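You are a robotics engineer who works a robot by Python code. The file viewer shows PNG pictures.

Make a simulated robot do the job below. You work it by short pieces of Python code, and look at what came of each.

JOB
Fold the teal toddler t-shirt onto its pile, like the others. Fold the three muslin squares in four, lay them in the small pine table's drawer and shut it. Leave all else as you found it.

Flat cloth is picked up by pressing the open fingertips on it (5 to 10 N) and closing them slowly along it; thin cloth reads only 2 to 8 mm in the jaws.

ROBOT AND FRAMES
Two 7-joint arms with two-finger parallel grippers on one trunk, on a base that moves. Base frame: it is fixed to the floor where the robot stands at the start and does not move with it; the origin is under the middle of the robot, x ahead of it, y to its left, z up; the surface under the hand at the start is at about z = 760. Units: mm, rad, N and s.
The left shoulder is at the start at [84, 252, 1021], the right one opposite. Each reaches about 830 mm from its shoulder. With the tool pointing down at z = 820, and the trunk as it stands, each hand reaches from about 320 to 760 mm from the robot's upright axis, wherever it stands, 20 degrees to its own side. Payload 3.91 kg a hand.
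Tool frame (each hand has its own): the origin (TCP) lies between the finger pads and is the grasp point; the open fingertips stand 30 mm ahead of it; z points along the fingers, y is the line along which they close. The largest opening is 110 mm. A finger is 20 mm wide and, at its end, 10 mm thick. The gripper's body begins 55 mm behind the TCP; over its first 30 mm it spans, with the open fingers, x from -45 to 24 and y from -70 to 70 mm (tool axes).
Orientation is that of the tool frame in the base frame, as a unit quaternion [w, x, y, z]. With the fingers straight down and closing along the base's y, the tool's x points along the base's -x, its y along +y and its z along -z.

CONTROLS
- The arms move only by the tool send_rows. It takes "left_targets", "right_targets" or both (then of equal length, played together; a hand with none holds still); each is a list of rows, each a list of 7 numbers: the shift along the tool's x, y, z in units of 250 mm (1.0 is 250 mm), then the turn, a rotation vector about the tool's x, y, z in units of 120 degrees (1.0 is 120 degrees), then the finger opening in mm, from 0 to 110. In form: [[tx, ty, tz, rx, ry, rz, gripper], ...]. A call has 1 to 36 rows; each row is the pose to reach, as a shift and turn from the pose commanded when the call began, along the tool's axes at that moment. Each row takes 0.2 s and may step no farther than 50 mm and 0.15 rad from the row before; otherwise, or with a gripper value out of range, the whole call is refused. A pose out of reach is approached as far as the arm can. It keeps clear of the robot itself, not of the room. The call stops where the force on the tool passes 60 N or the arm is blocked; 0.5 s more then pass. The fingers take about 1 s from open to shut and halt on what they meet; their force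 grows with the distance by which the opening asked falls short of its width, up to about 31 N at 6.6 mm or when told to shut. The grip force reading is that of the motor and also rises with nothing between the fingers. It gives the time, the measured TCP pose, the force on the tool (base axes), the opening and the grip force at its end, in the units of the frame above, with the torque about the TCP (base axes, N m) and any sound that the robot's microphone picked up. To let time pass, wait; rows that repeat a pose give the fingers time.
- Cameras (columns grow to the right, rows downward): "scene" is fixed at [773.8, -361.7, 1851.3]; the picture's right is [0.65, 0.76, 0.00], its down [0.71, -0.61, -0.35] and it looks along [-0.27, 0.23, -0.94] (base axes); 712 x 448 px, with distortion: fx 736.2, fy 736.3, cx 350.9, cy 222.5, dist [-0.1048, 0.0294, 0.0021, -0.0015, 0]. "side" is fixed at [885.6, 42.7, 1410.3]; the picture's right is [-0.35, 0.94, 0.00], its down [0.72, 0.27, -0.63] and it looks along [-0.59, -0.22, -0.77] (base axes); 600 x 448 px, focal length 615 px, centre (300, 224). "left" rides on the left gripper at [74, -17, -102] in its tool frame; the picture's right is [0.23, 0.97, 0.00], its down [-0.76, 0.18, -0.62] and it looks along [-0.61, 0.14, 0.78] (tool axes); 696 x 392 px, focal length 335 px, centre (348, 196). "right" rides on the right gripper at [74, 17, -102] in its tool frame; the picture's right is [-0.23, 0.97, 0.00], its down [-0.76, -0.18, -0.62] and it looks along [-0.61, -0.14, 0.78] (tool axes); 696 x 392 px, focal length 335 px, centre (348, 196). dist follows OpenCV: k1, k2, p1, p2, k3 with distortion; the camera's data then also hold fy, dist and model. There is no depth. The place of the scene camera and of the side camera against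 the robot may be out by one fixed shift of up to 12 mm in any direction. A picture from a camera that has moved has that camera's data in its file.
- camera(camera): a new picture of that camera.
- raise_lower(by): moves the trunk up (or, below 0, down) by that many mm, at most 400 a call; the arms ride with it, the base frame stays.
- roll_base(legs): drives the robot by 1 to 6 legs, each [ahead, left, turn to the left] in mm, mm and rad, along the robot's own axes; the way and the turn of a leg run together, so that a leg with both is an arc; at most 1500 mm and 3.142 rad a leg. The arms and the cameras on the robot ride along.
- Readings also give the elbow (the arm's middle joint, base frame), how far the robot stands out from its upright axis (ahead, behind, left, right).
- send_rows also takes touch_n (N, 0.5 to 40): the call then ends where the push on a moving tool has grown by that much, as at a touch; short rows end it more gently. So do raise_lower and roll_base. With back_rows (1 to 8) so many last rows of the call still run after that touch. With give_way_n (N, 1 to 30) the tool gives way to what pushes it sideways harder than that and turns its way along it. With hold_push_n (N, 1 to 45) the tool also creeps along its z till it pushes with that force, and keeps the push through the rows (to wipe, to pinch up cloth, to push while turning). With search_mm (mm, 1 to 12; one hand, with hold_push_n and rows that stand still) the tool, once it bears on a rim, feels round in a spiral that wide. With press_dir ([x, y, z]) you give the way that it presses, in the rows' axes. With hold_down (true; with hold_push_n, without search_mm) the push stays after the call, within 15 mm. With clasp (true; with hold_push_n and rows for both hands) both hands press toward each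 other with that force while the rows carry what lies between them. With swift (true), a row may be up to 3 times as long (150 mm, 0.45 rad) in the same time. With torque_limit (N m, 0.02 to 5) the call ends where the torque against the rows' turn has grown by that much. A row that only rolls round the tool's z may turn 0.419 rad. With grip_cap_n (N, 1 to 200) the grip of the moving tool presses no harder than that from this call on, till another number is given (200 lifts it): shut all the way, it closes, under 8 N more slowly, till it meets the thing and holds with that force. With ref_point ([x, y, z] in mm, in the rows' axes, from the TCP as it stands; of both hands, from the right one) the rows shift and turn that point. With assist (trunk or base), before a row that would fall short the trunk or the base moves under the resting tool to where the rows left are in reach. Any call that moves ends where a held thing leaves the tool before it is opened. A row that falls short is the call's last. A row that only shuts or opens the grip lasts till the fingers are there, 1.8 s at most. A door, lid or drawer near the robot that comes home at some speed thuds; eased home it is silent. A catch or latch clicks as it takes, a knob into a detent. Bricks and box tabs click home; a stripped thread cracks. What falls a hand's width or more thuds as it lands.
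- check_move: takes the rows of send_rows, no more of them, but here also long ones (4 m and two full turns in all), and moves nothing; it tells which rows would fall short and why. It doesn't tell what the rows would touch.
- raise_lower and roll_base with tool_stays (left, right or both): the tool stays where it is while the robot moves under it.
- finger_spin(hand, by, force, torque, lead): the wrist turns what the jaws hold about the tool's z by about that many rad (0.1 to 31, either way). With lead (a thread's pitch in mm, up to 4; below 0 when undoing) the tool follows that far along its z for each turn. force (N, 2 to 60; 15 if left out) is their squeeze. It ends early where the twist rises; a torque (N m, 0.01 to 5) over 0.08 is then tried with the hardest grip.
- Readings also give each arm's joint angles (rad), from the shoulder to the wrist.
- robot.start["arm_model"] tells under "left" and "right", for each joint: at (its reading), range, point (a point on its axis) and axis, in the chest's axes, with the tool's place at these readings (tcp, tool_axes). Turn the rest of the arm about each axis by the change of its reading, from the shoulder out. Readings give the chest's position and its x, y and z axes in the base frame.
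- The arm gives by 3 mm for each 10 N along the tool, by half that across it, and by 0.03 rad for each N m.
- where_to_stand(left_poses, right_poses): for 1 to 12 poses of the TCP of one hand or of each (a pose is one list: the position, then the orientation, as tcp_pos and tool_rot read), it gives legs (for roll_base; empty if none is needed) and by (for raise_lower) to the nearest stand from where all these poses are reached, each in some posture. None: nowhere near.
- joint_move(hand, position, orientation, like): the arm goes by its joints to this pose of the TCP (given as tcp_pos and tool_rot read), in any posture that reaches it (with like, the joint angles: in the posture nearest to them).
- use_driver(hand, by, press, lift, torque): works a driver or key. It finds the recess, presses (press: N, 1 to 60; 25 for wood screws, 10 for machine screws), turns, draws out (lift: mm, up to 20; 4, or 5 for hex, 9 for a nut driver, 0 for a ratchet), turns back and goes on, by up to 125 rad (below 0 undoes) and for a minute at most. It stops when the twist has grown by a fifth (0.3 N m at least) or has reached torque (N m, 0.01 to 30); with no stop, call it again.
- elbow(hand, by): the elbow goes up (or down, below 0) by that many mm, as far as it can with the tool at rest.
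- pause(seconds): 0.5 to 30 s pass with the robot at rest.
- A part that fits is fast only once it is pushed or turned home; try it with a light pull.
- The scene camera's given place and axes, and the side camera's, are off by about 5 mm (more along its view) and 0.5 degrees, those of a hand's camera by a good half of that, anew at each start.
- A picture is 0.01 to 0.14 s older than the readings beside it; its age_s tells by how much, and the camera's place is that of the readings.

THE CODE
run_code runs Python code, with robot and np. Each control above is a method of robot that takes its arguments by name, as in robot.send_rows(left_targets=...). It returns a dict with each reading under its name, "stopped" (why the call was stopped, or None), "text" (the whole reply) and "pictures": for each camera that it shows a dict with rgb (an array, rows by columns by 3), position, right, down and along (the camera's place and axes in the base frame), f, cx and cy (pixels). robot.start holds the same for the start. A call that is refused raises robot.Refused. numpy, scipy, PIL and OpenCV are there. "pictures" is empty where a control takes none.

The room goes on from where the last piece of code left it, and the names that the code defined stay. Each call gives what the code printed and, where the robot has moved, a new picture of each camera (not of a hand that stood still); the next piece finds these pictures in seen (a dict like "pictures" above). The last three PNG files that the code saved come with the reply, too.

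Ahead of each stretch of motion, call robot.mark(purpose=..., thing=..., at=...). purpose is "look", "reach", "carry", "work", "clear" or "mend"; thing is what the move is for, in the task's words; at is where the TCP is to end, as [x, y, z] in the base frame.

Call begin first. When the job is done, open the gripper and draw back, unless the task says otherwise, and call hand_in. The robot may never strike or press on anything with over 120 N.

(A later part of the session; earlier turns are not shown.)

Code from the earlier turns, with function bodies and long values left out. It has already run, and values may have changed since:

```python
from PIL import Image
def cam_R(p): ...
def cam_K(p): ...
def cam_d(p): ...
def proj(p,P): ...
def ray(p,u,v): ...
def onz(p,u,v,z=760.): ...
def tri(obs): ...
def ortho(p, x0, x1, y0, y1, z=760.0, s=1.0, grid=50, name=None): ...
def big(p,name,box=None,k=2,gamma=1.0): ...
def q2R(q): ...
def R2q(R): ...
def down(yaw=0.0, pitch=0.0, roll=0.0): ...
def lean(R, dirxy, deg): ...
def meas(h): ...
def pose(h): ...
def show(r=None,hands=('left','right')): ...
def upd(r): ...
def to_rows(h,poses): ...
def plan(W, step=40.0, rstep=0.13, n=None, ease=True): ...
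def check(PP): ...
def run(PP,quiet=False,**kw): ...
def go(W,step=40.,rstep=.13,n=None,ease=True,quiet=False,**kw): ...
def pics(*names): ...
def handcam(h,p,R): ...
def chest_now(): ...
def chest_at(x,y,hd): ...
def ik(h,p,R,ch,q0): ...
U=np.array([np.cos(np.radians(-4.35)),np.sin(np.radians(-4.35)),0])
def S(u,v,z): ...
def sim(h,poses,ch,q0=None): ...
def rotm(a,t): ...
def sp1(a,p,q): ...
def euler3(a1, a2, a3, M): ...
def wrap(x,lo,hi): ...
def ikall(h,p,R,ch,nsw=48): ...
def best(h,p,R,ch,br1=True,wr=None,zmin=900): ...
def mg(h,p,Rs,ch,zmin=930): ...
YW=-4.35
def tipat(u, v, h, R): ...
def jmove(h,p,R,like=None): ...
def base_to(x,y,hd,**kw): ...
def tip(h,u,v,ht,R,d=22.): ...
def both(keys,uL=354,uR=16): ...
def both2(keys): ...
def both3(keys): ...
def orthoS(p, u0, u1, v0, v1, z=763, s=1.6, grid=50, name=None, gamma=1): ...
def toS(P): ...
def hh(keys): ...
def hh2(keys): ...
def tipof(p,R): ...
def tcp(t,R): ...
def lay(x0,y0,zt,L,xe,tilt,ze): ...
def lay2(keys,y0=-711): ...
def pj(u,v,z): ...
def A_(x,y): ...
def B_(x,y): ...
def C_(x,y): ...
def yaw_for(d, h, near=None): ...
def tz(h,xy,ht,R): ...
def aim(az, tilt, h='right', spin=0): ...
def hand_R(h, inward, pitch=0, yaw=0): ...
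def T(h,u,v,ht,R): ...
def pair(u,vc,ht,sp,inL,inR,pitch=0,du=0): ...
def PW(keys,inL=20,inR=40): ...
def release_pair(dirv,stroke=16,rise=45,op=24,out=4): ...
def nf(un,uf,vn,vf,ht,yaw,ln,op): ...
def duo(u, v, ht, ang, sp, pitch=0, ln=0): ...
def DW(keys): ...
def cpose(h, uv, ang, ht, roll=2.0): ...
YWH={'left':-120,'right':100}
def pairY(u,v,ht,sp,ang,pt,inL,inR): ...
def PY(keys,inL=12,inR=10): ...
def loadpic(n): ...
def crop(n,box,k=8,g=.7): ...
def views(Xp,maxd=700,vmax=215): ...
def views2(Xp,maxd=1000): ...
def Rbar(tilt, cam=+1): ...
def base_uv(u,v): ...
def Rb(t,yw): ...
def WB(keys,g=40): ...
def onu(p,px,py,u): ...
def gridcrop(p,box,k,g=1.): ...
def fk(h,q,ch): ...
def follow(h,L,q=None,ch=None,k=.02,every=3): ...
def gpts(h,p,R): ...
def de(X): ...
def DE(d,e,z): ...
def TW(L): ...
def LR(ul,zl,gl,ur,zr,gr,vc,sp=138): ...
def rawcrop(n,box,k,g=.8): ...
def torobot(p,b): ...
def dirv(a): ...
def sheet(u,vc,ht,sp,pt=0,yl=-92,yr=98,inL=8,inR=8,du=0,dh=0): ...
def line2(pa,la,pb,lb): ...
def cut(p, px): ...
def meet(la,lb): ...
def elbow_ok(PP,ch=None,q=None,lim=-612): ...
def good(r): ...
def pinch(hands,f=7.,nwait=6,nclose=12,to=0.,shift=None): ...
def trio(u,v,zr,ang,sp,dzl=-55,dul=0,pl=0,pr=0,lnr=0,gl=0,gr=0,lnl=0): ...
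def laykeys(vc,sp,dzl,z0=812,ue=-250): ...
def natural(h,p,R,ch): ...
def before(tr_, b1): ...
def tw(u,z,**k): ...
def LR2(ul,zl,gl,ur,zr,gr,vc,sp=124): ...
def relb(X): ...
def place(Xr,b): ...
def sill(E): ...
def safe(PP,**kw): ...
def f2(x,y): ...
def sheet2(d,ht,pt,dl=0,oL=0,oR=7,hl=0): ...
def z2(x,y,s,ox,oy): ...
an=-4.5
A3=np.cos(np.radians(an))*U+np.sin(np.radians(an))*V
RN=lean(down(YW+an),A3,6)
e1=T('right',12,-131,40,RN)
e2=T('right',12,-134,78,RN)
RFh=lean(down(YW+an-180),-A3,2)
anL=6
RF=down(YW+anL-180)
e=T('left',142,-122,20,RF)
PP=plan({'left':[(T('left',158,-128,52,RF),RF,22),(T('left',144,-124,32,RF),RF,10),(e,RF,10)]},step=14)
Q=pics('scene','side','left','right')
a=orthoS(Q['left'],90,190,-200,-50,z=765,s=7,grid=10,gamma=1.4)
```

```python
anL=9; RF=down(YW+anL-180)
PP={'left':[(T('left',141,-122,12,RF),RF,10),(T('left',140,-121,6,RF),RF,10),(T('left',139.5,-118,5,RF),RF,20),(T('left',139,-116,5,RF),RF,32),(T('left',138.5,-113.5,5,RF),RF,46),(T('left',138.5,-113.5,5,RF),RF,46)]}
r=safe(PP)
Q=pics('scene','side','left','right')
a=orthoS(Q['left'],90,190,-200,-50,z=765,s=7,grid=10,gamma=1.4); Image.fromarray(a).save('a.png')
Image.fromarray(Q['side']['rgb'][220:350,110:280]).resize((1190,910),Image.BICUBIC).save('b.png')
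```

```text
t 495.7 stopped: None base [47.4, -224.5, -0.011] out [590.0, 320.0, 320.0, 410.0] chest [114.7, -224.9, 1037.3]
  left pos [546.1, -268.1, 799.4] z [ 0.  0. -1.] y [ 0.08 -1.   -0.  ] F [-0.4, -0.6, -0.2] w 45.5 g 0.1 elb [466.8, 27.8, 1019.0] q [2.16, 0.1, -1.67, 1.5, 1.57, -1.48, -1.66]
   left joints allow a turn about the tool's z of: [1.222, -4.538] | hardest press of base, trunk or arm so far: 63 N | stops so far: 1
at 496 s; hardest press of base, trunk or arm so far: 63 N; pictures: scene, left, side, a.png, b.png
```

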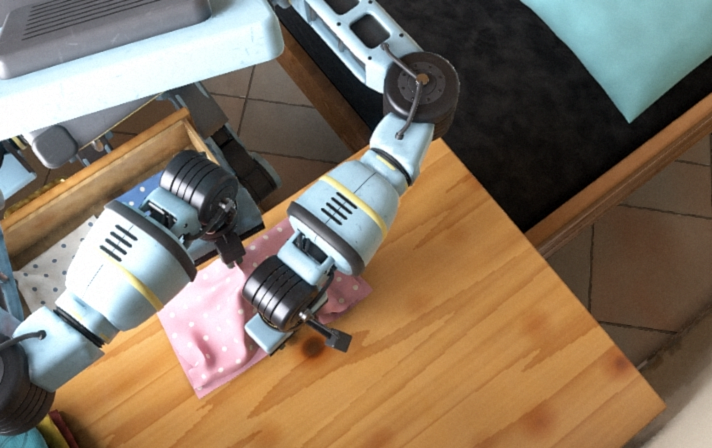

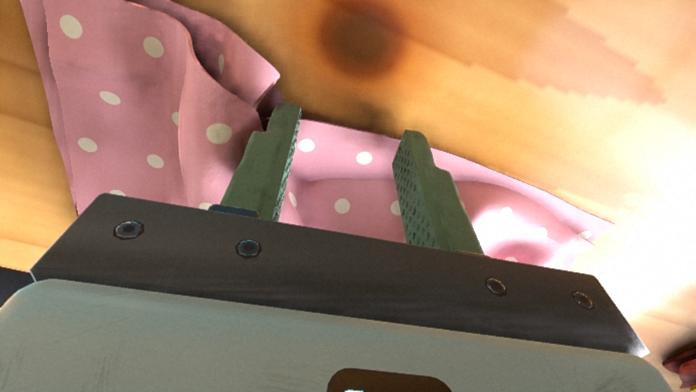

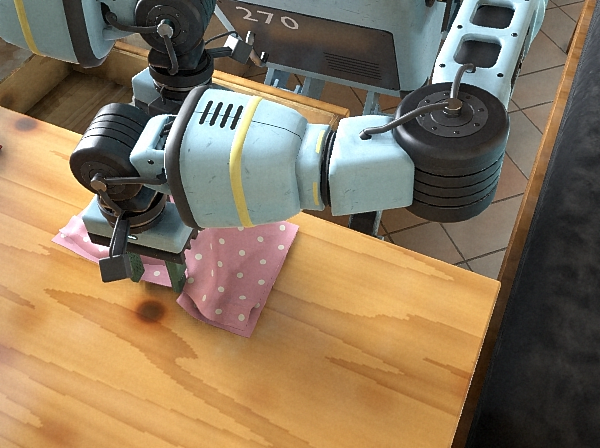

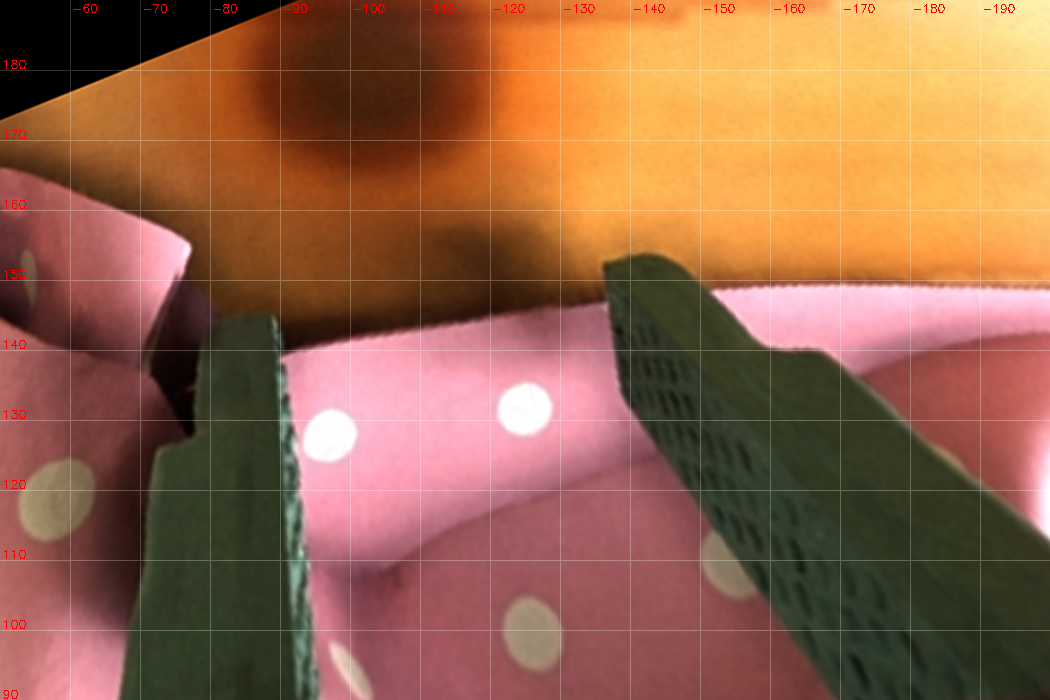

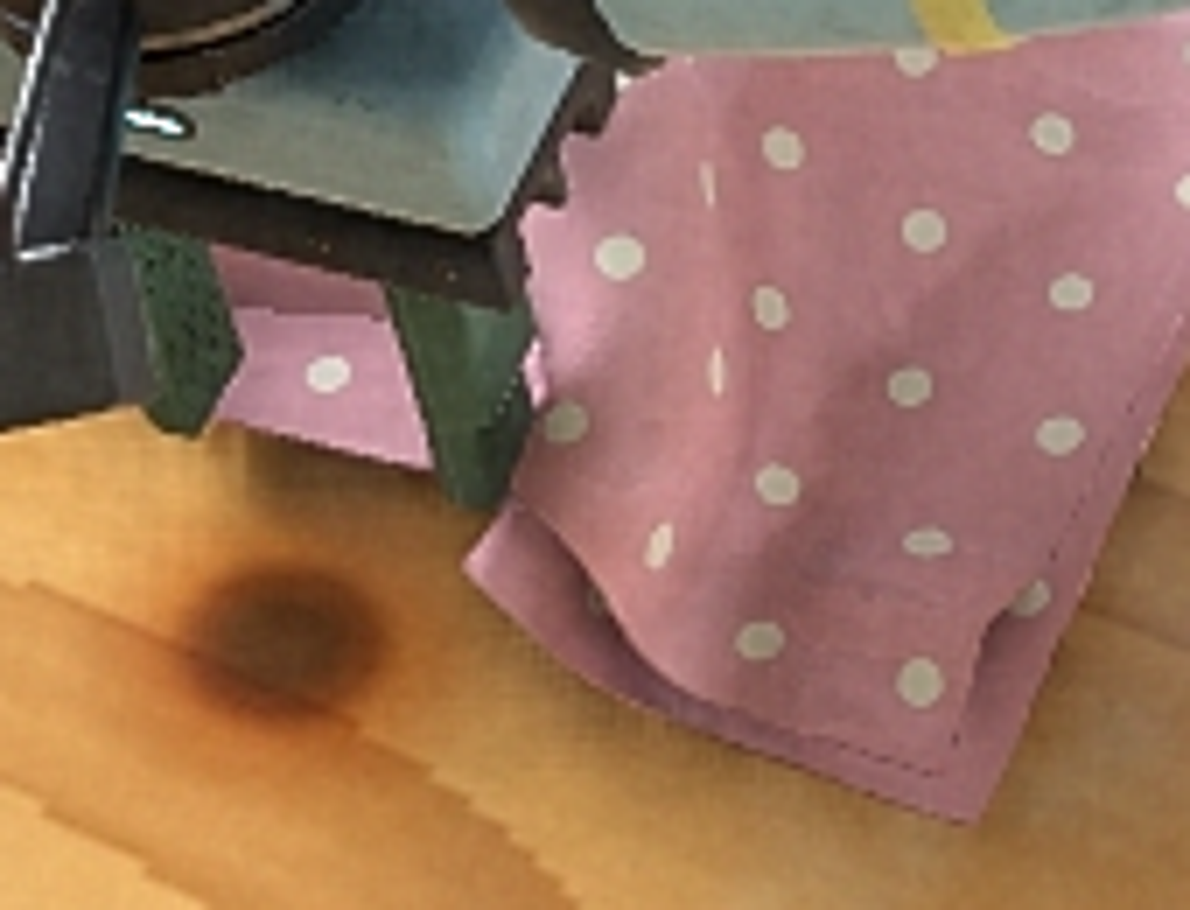

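```python
r=safe({'left':[(T('left',137,-110,4,RF),RF,40)]},quiet=True)
if good(r): r=pinch(('left',),f=6,nwait=4,nclose=11)
Q=pics('scene','side','left','right')
Image.fromarray(Q['left']['rgb'][40:240,200:500]).resize((1200,800),Image.BICUBIC).save('a.png')
Image.fromarray(Q['side']['rgb'][220:350,110:280]).resize((1190,910),Image.BICUBIC).save('b.png')
```

```text
t 502.0 stopped: None base [47.4, -224.5, -0.011] out [590.0, 320.0, 320.0, 410.0] chest [114.2, -224.9, 1037.3]
  left pos [545.3, -264.3, 793.1] z [-0.  0. -1.] y [ 0.08 -1.   -0.  ] F [-0.1, 0.1, 6.1] w 0.0 g 24.3 elb [467.1, 30.9, 1015.0] q [2.14, 0.11, -1.67, 1.51, 1.55, -1.47, -1.66]
   left joints allow a turn about the tool's z of: [1.222, -4.712] | hardest press of base, trunk or arm so far: 63 N | stops so far: 1
at 502 s; hardest press of base, trunk or arm so far: 63 N; pictures: scene, left, side, a.png, b.png
```

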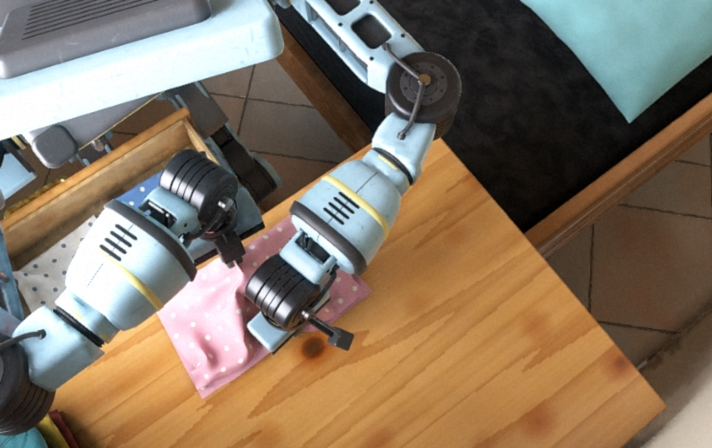

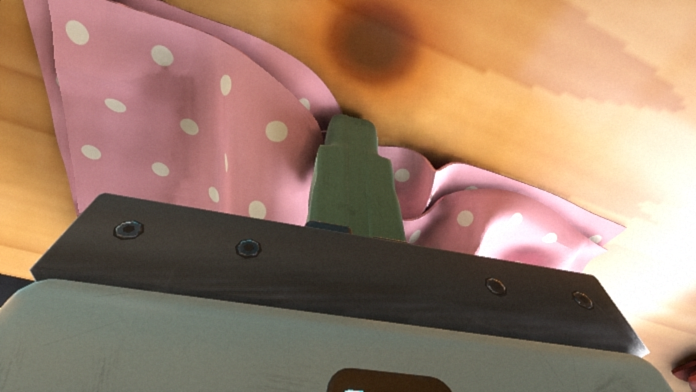

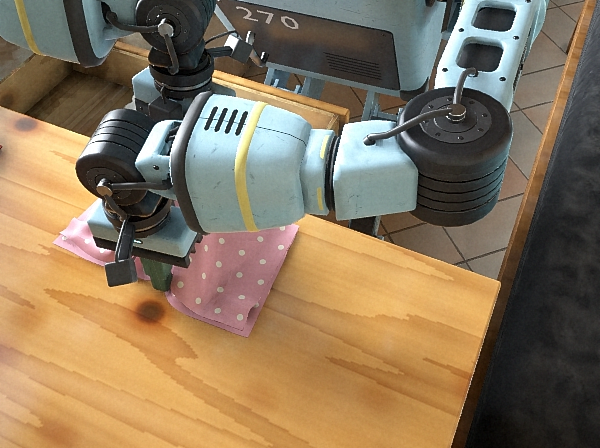

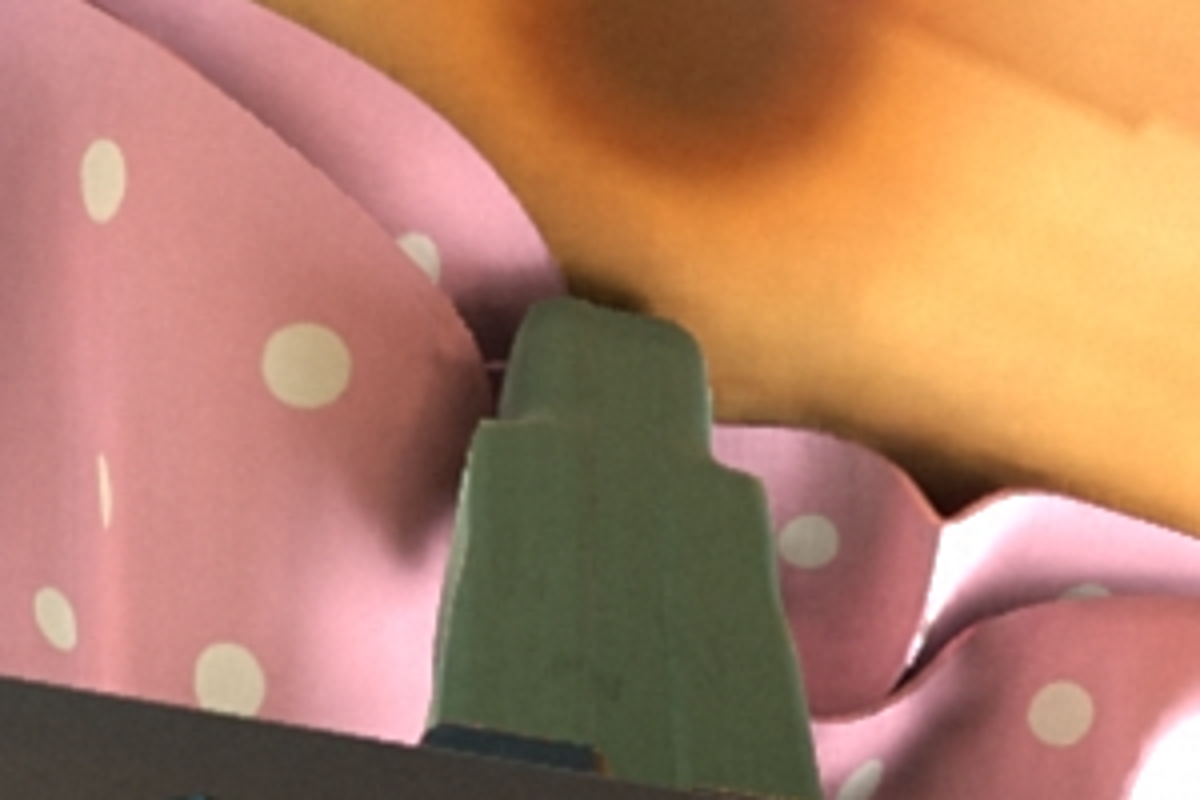

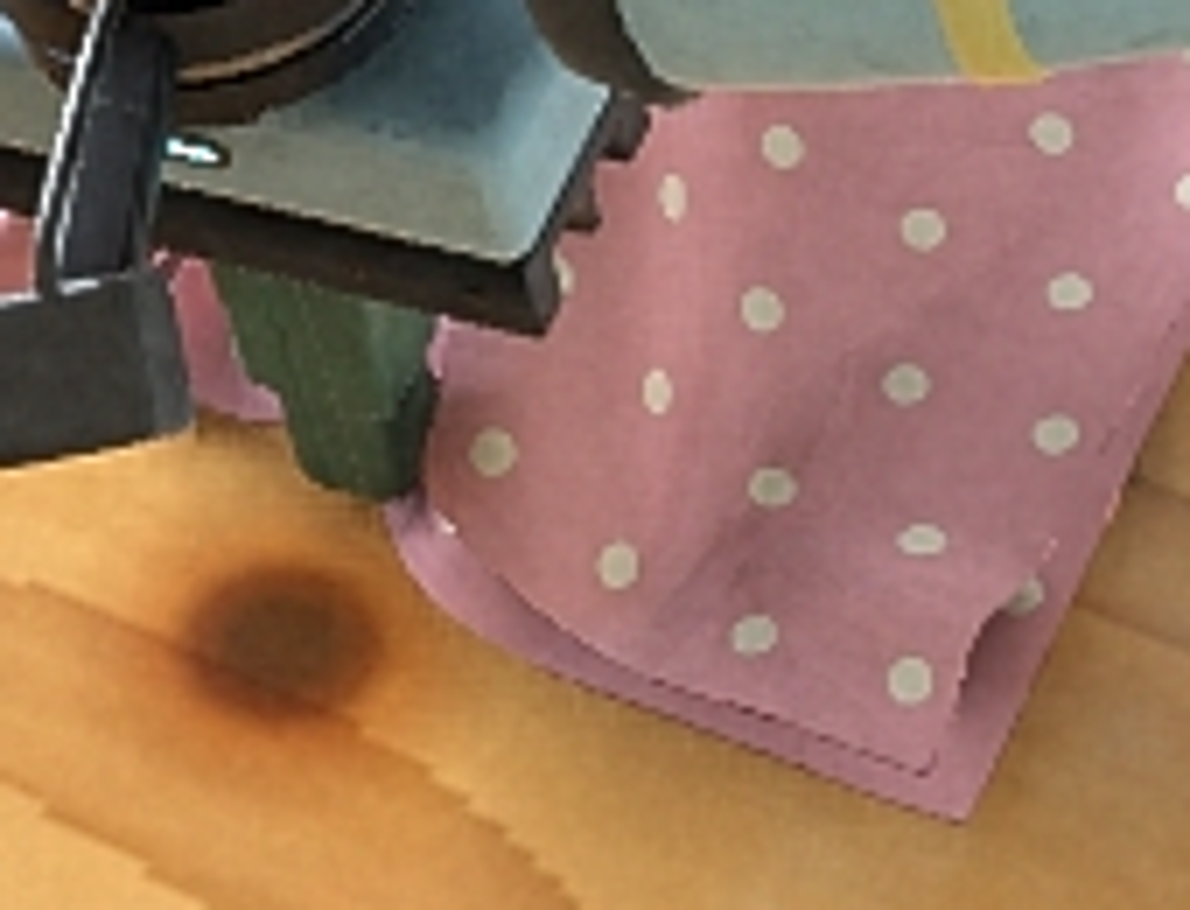

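```python
robot.mark(purpose='mend',thing='pink muslin square',at=[float(x) for x in T('left',148,-118,46,RF)])
r=safe(plan({'left':[(T('left',140,-111,16,RF),RF,0),(T('left',146,-114,36,RF),RF,16),(T('left',150,-120,46,RF),RF,70)]},step=13))
Q=pics('scene','side','left','right')
a=orthoS(Q['left'],60,190,-290,30,z=765,s=4.5,grid=10,gamma=1.4); Image.fromarray(a).save('a.png')
Image.fromarray(Q['side']['rgb'][200:350,40:280]).resize((1440,900),Image.BICUBIC).save('b.png')
```

```text
t 503.4 stopped: None base [47.4, -224.5, -0.011] out [600.0, 320.0, 320.0, 410.0] chest [114.7, -225.1, 1037.3]
  left pos [557.3, -275.8, 836.9] z [-0. -0. -1.] y [ 0.08 -1.    0.  ] F [-0.4, -0.5, -0.2] w 69.5 g 0.0 elb [467.1, 20.0, 1034.1] q [2.2, 0.08, -1.6, 1.44, 1.6, -1.54, -1.69]
   left joints allow a turn about the tool's z of: [1.222, -4.712] | hardest press of base, trunk or arm so far: 63 N | stops so far: 1
at 503 s; hardest press of base, trunk or arm so far: 63 N; pictures: scene, left, side, a.png, b.png
```

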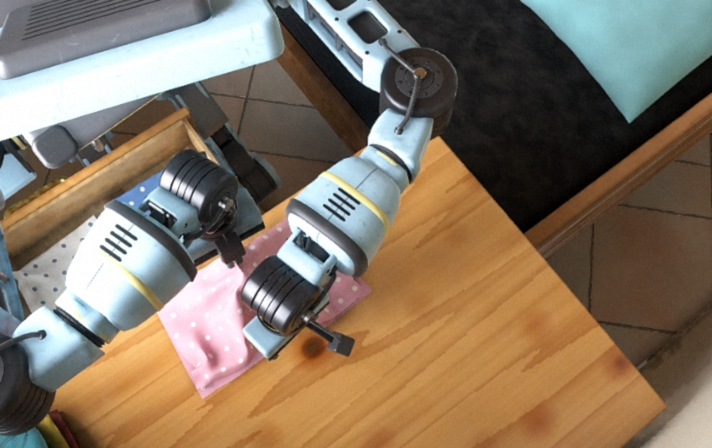

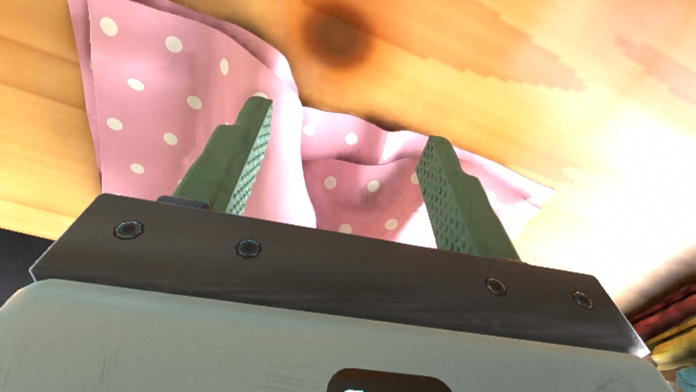

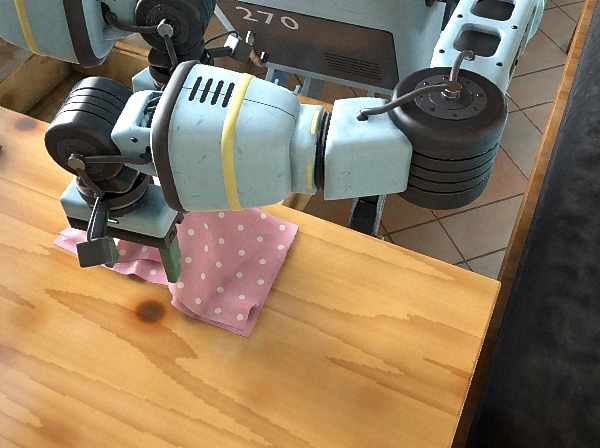

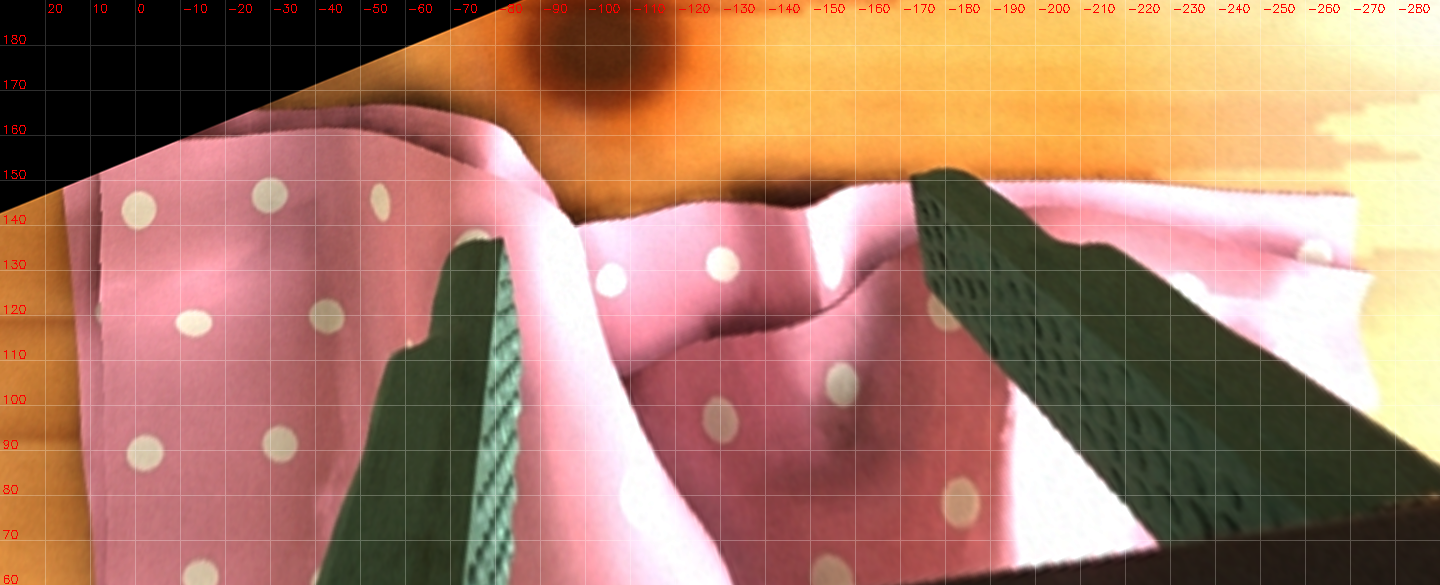

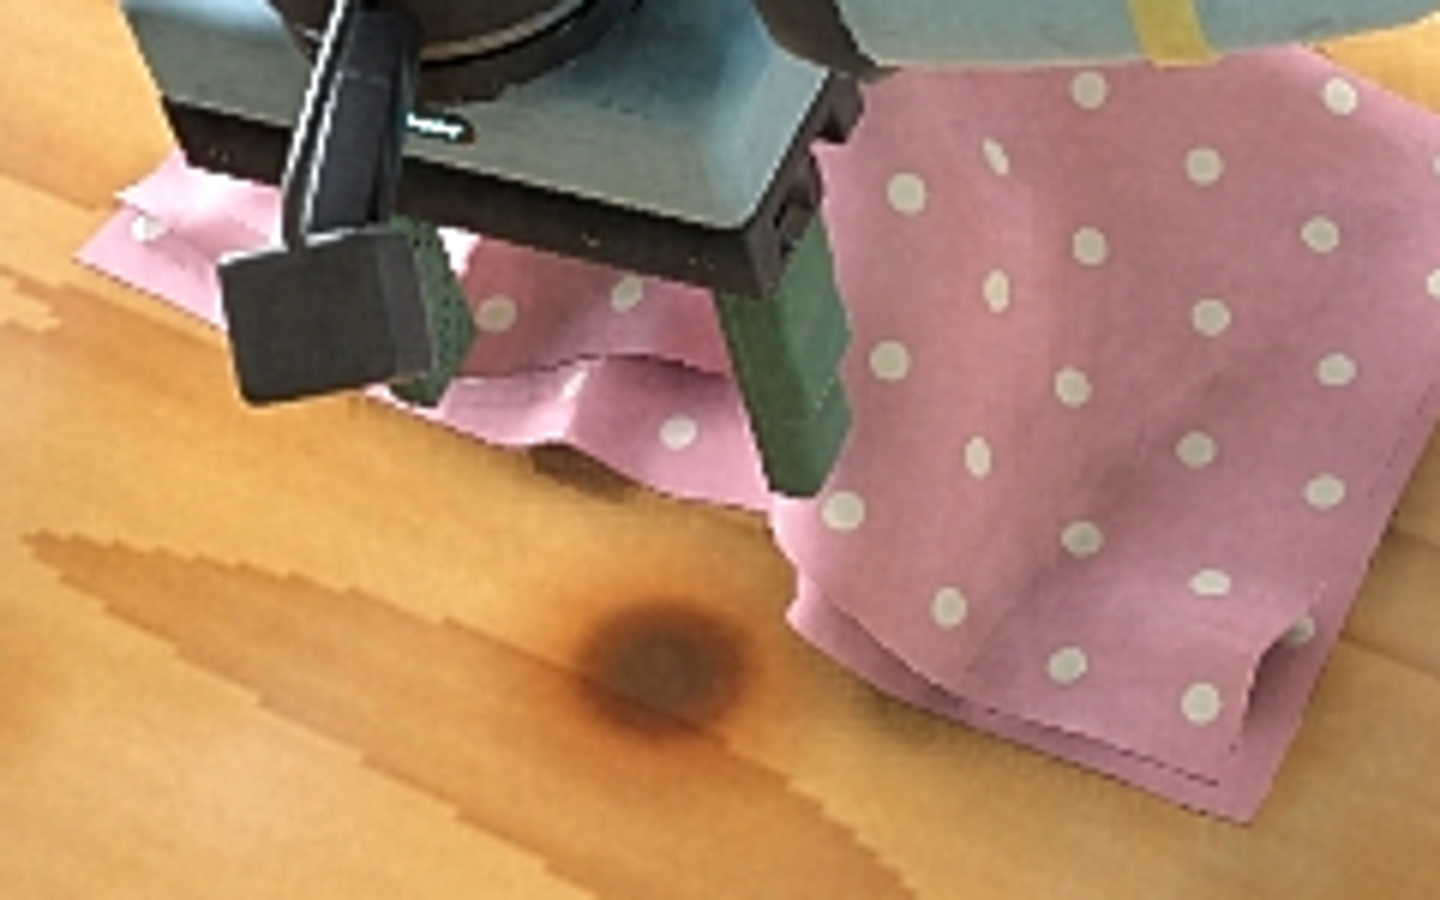

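```python
RN=lean(down(YW+2),U,5)
e2=T('right',3,-132,12,RN)
robot.mark(purpose='mend',thing='pink muslin square',at=[float(x) for x in e2])
r=safe(plan({'right':[(T('right',13,-134,48,RN),RN,0),(T('right',8,-133,24,RN),RN,0),(e2,RN,0)]},step=12))
Q=pics('scene','side','left','right')
a=orthoS(Q['left'],60,190,-290,30,z=765,s=4.5,grid=10,gamma=1.4); Image.fromarray(a).save('a.png')
Image.fromarray(Q['side']['rgb'][200:350,40:280]).resize((1440,900),Image.BICUBIC).save('b.png')
```

```text
t 505.4 stopped: None base [47.4, -224.5, -0.011] out [600.0, 320.0, 320.0, 410.0] chest [114.6, -225.0, 1037.3]
  right pos [407.7, -275.8, 800.3] z [ 0.09 -0.01 -1.  ] y [ 0.04  1.   -0.01] F [0.4, -0.1, 2.0] w 2.1 g 31.2 elb [449.1, -576.0, 1021.0] q [2.16, 0.38, -1.69, 2.24, 1.41, -1.51, 1.91]
   right joints allow a turn about the tool's z of: [1.047, -4.887] | hardest press of base, trunk or arm so far: 63 N | stops so far: 1
at 506 s; hardest press of base, trunk or arm so far: 63 N; pictures: scene, right, side, a.png, b.png
```

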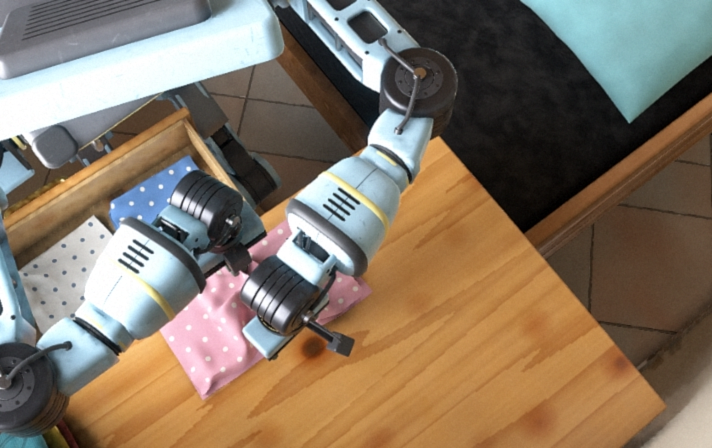

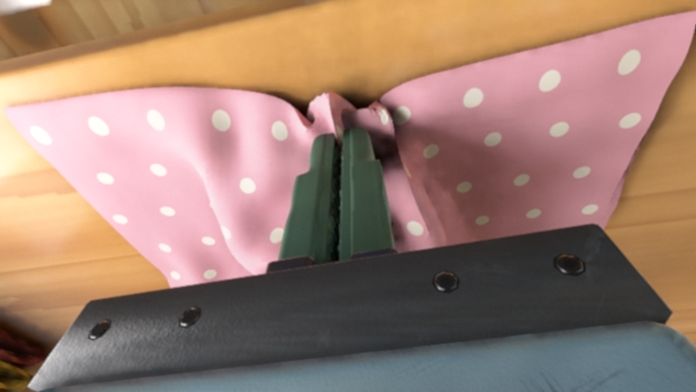

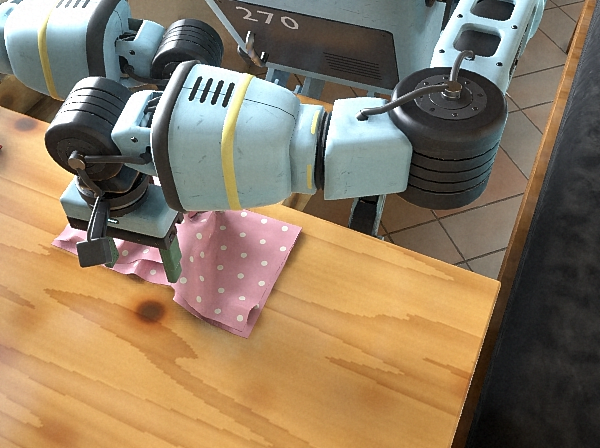

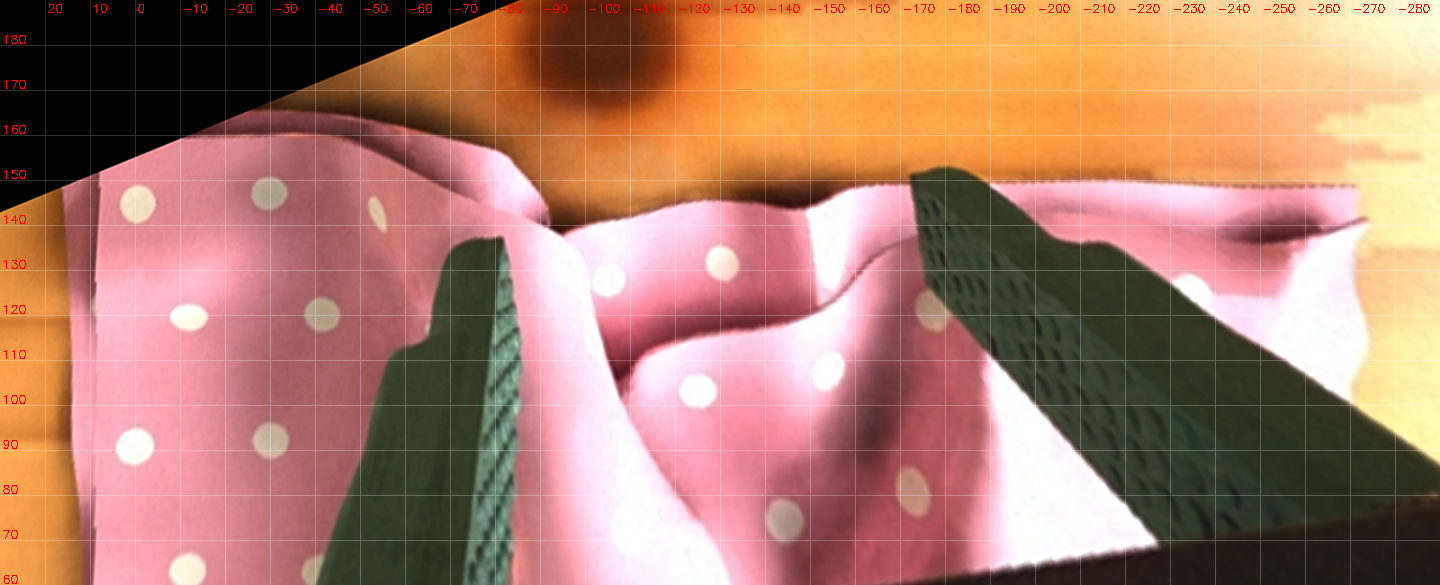

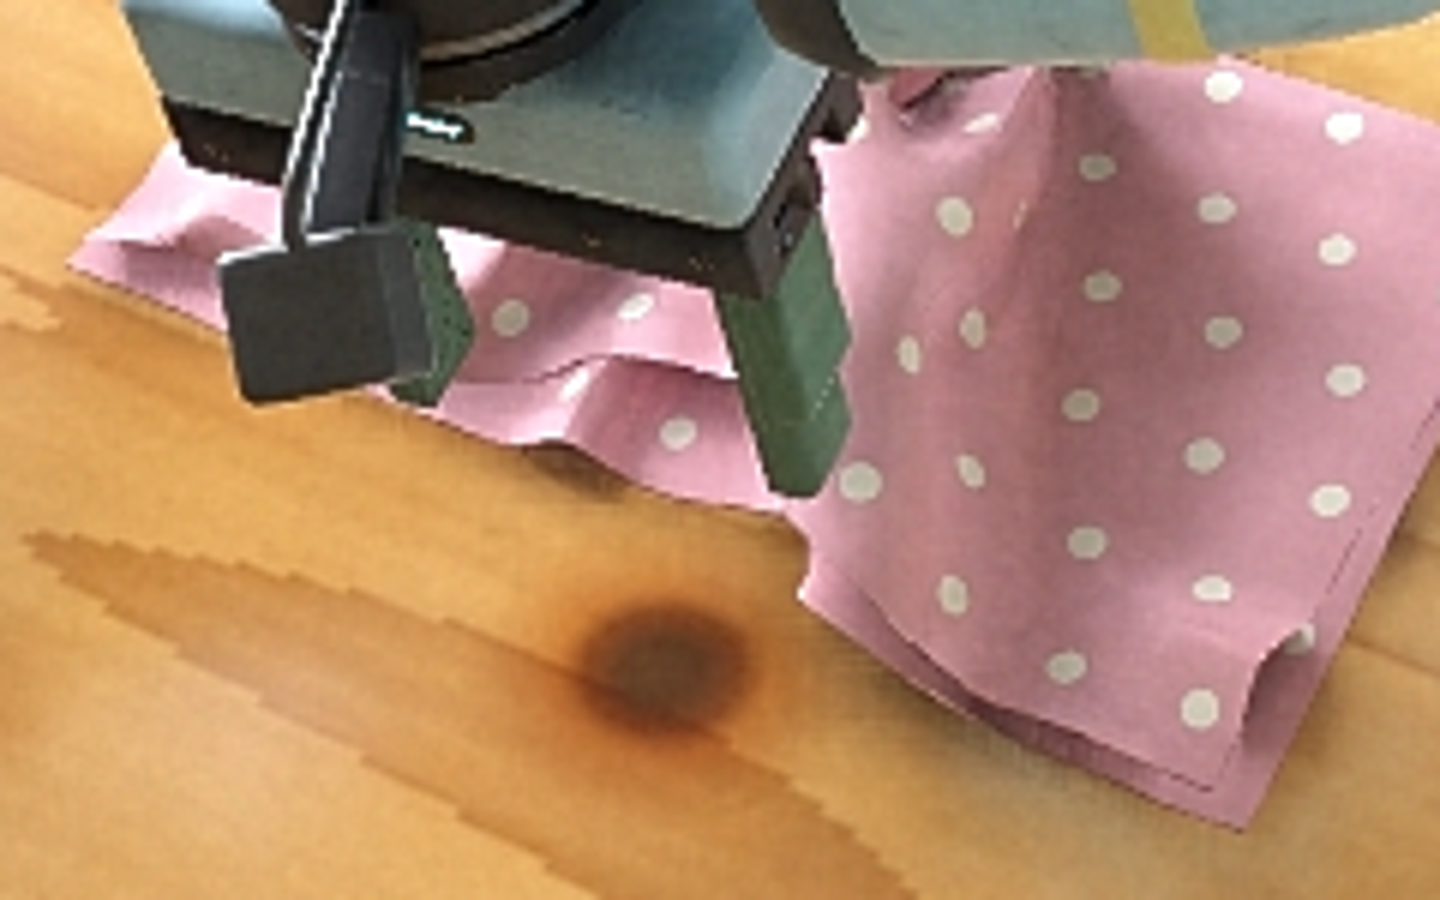

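```python
YWH['left']=-90
pL,RL,sL=cpose('left',(131,-115),187,4,roll=1.5)
print(toS(pL),RL.apply([1,0,0]),RL.apply([0,1,0]),sL)
for ln in(10,15,20):
    RN=lean(down(YW+4),U,ln)
    print(ln,check(plan({'right':[(T('right',0,-133,60,RN),RN,0)]},step=12)))
def boxpts(p,R,h):
    pts=[]
    for z in np.linspace(-55,-135,5):
        for x in np.linspace(-45,24,6):
            for y in(-70,70): pts.append((x,y,z))
        for y in np.linspace(-70,70,11):
            for x in(-45,24): pts.append((x,y,z))
    for z in np.linspace(-135,-270,6):
        for a in np.linspace(0,2*np.pi,16,endpoint=False): pts.append((52*np.cos(a),52*np.sin(a),z))
    for z in np.linspace(-55,30,5):
        for x in(-12,12):
            for y in(-25,0,25): pts.append((x,y,z))
    s=-17 if h=='left' else 17
    for dx in(-22,22):
        for dy in(-22,22):
            for dz in(-25,5): pts.append((80+dx,s+dy,-108+dz))
    return p+R.apply(np.array(pts,float))
from scipy.spatial.distance import cdist
def gap(l,r_): return cdist(boxpts(l[0],l[1],'left'),boxpts(r_[0],r_[1],'right')).min()
print('now',gap(meas('left'),meas('right')))
RN=lean(down(YW+4),U,15); pr=T('right',0,-133,60,RN)
print('at scoop',gap((pL,RL),(pr,RN)),'after',gap((pL-9*U,RL),(pr,RN)))
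```

```text
[ 131.77945488 -114.90429497  797.98971975] [-4.62347370e-02  9.98930603e-01 -6.93889390e-18] [ 0.99858829  0.04621889 -0.02617695] -1.0
10 every row is in reach
15 every row is in reach
20 every row is in reach
now 59.11870844531492
at scoop 43.02596552952573 after 34.05568786299719
at 506 s; hardest press of base, trunk or arm so far: 63 N; pictures: scene, side
```

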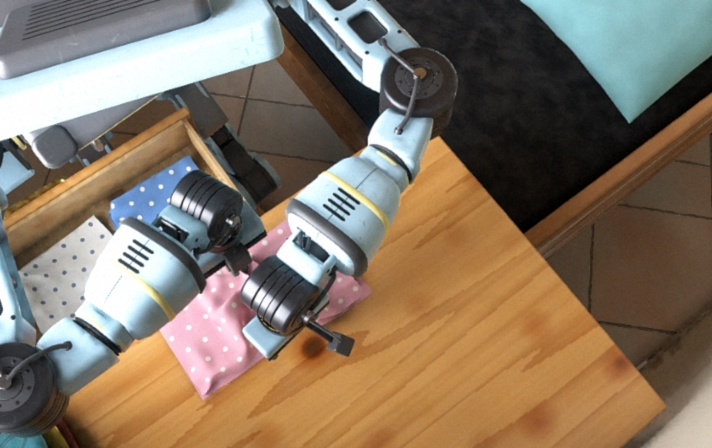

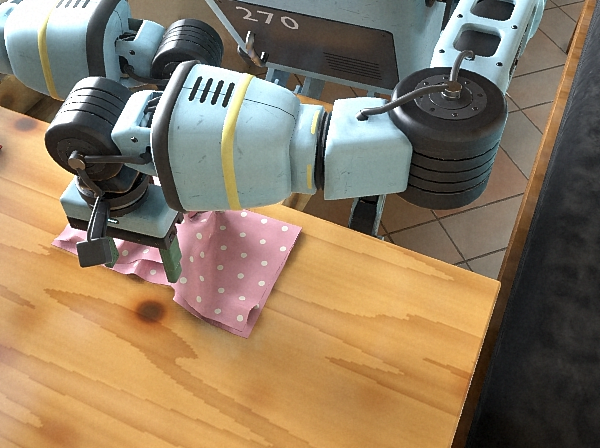

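```python
hL=T('left',146,-115,42,RL)
PP=plan({'left':[(T('left',154,-117,50,down(YW-127)),down(YW-127),46),(hL,RL,34)],'right':[(T('right',2,-133,36,lean(down(YW+3),U,11)),lean(down(YW+3),U,11),0),(pr,RN,0)]},step=20,rstep=.14)
print(len(PP['left']),min(gap(a,b) for a,b in zip(PP['left'],PP['right'])))
robot.mark(purpose='mend',thing='pink muslin square',at=[float(x) for x in pL])
r=safe(PP)
Q=pics('scene','side','left','right')
a=orthoS(Q['left'],70,190,-200,-40,z=765,s=7,grid=10,gamma=1.4); Image.fromarray(a).save('a.png')
Image.fromarray(Q['side']['rgb'][200:350,40:280]).resize((1440,900),Image.BICUBIC).save('b.png')
print(toS(Q['left']['position']))
```

```text
13 43.35592174373278
t 508.6 stopped: None base [47.4, -224.5, -0.011] out [560.0, 320.0, 320.0, 400.0] chest [114.8, -225.0, 1036.8]
  left pos [554.7, -270.6, 832.8] z [-0.03 -0.   -1.  ] y [ 1.    0.05 -0.03] F [-0.4, -0.4, -0.2] w 33.5 g 0.0 elb [467.0, 24.1, 1038.0] q [2.21, 0.09, -1.64, 1.45, 1.65, -1.52, -0.16]
  right pos [399.6, -275.9, 847.0] z [ 0.25 -0.03 -0.97] y [ 0.01  1.   -0.02] F [0.5, -0.2, 0.4] w 2.1 g 31.0 elb [451.1, -560.9, 1062.1] q [2.29, 0.34, -1.65, 2.35, 1.4, -1.6, 2.02]
   left joints allow a turn about the tool's z of: [2.793, -3.142] | right joints allow a turn about the tool's z of: [1.047, -5.061] | hardest press of base, trunk or arm so far: 63 N | stops so far: 1
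[123.39034473 -43.96763387 936.5       ]
at 509 s; hardest press of base, trunk or arm so far: 63 N; pictures: scene, right, left, side, a.png, b.png
```

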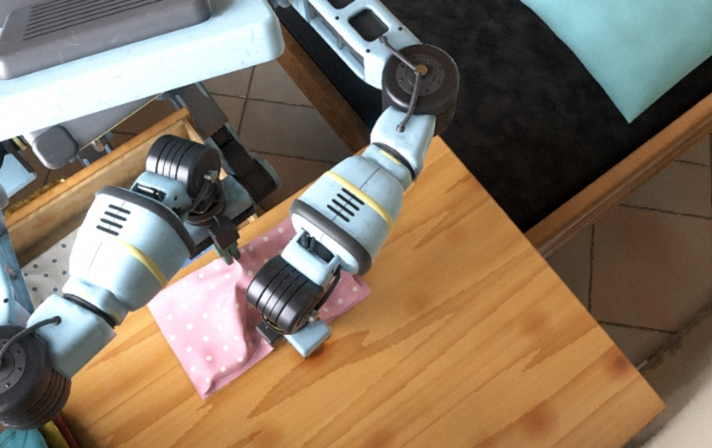

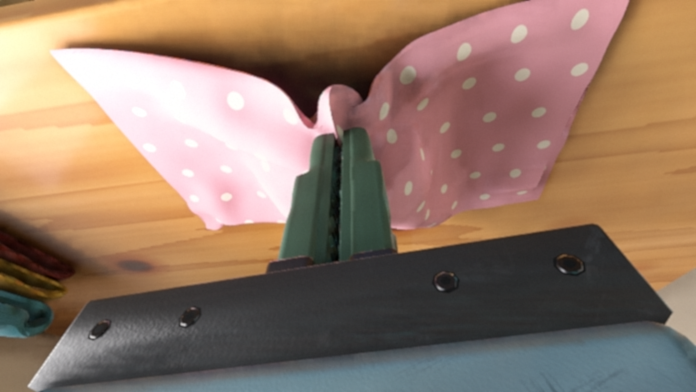

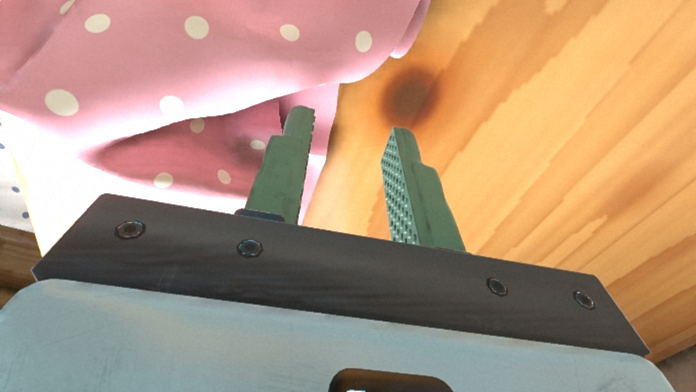

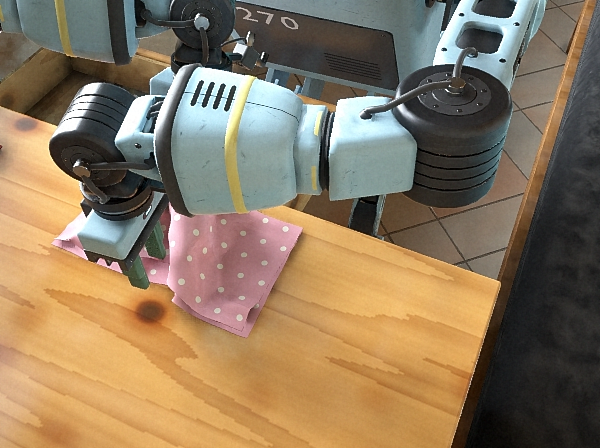

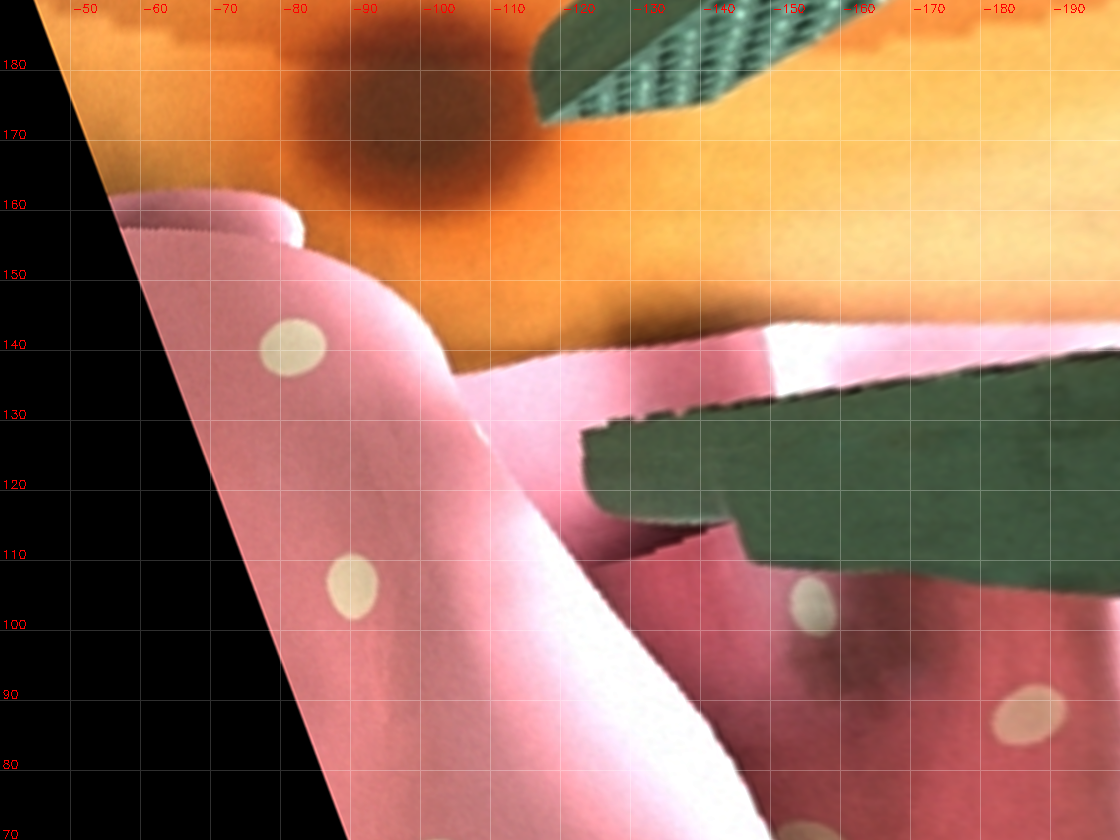

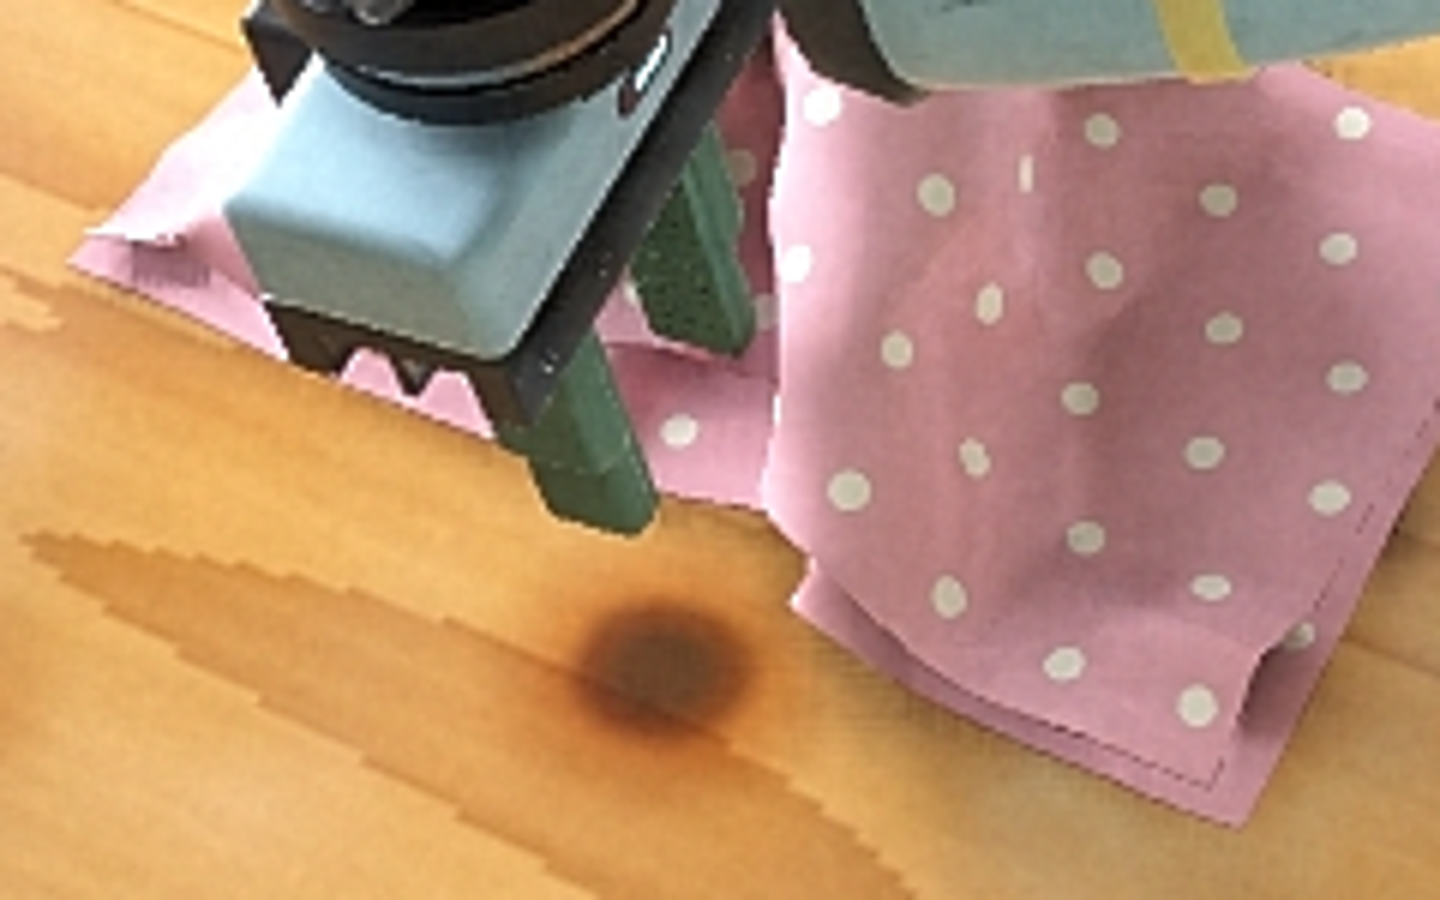

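```python
def Lp(u,v,ht,g): return (T('left',u,v,ht,RL),RL,g)
r=safe(plan({'left':[Lp(141,-117,22,32),Lp(137,-115,8,32),Lp(132,-113.5,4.5,32),Lp(127.5,-112.5,4,32)]},step=9))
Q=pics('side','left')
a=orthoS(Q['left'],70,190,-200,-40,z=765,s=7,grid=10,gamma=1.4); Image.fromarray(a).save('a.png')
Image.fromarray(Q['side']['rgb'][220:350,90:250]).resize((1120,910),Image.BICUBIC).save('b.png')
```

```text
t 510.2 stopped: None base [47.4, -224.5, -0.011] out [540.0, 320.0, 320.0, 400.0] chest [114.8, -225.1, 1036.8]
  left pos [536.2, -266.7, 794.9] z [-0.03 -0.   -1.  ] y [ 1.    0.05 -0.03] F [-0.2, -0.6, 0.1] w 33.5 g 0.1 elb [467.0, 32.0, 1017.0] q [2.15, 0.11, -1.67, 1.53, 1.58, -1.47, -0.1]
   left joints allow a turn about the tool's z of: [2.793, -3.142] | hardest press of base, trunk or arm so far: 63 N | stops so far: 1
at 510 s; hardest press of base, trunk or arm so far: 63 N; pictures: scene, left, side, a.png, b.png
```

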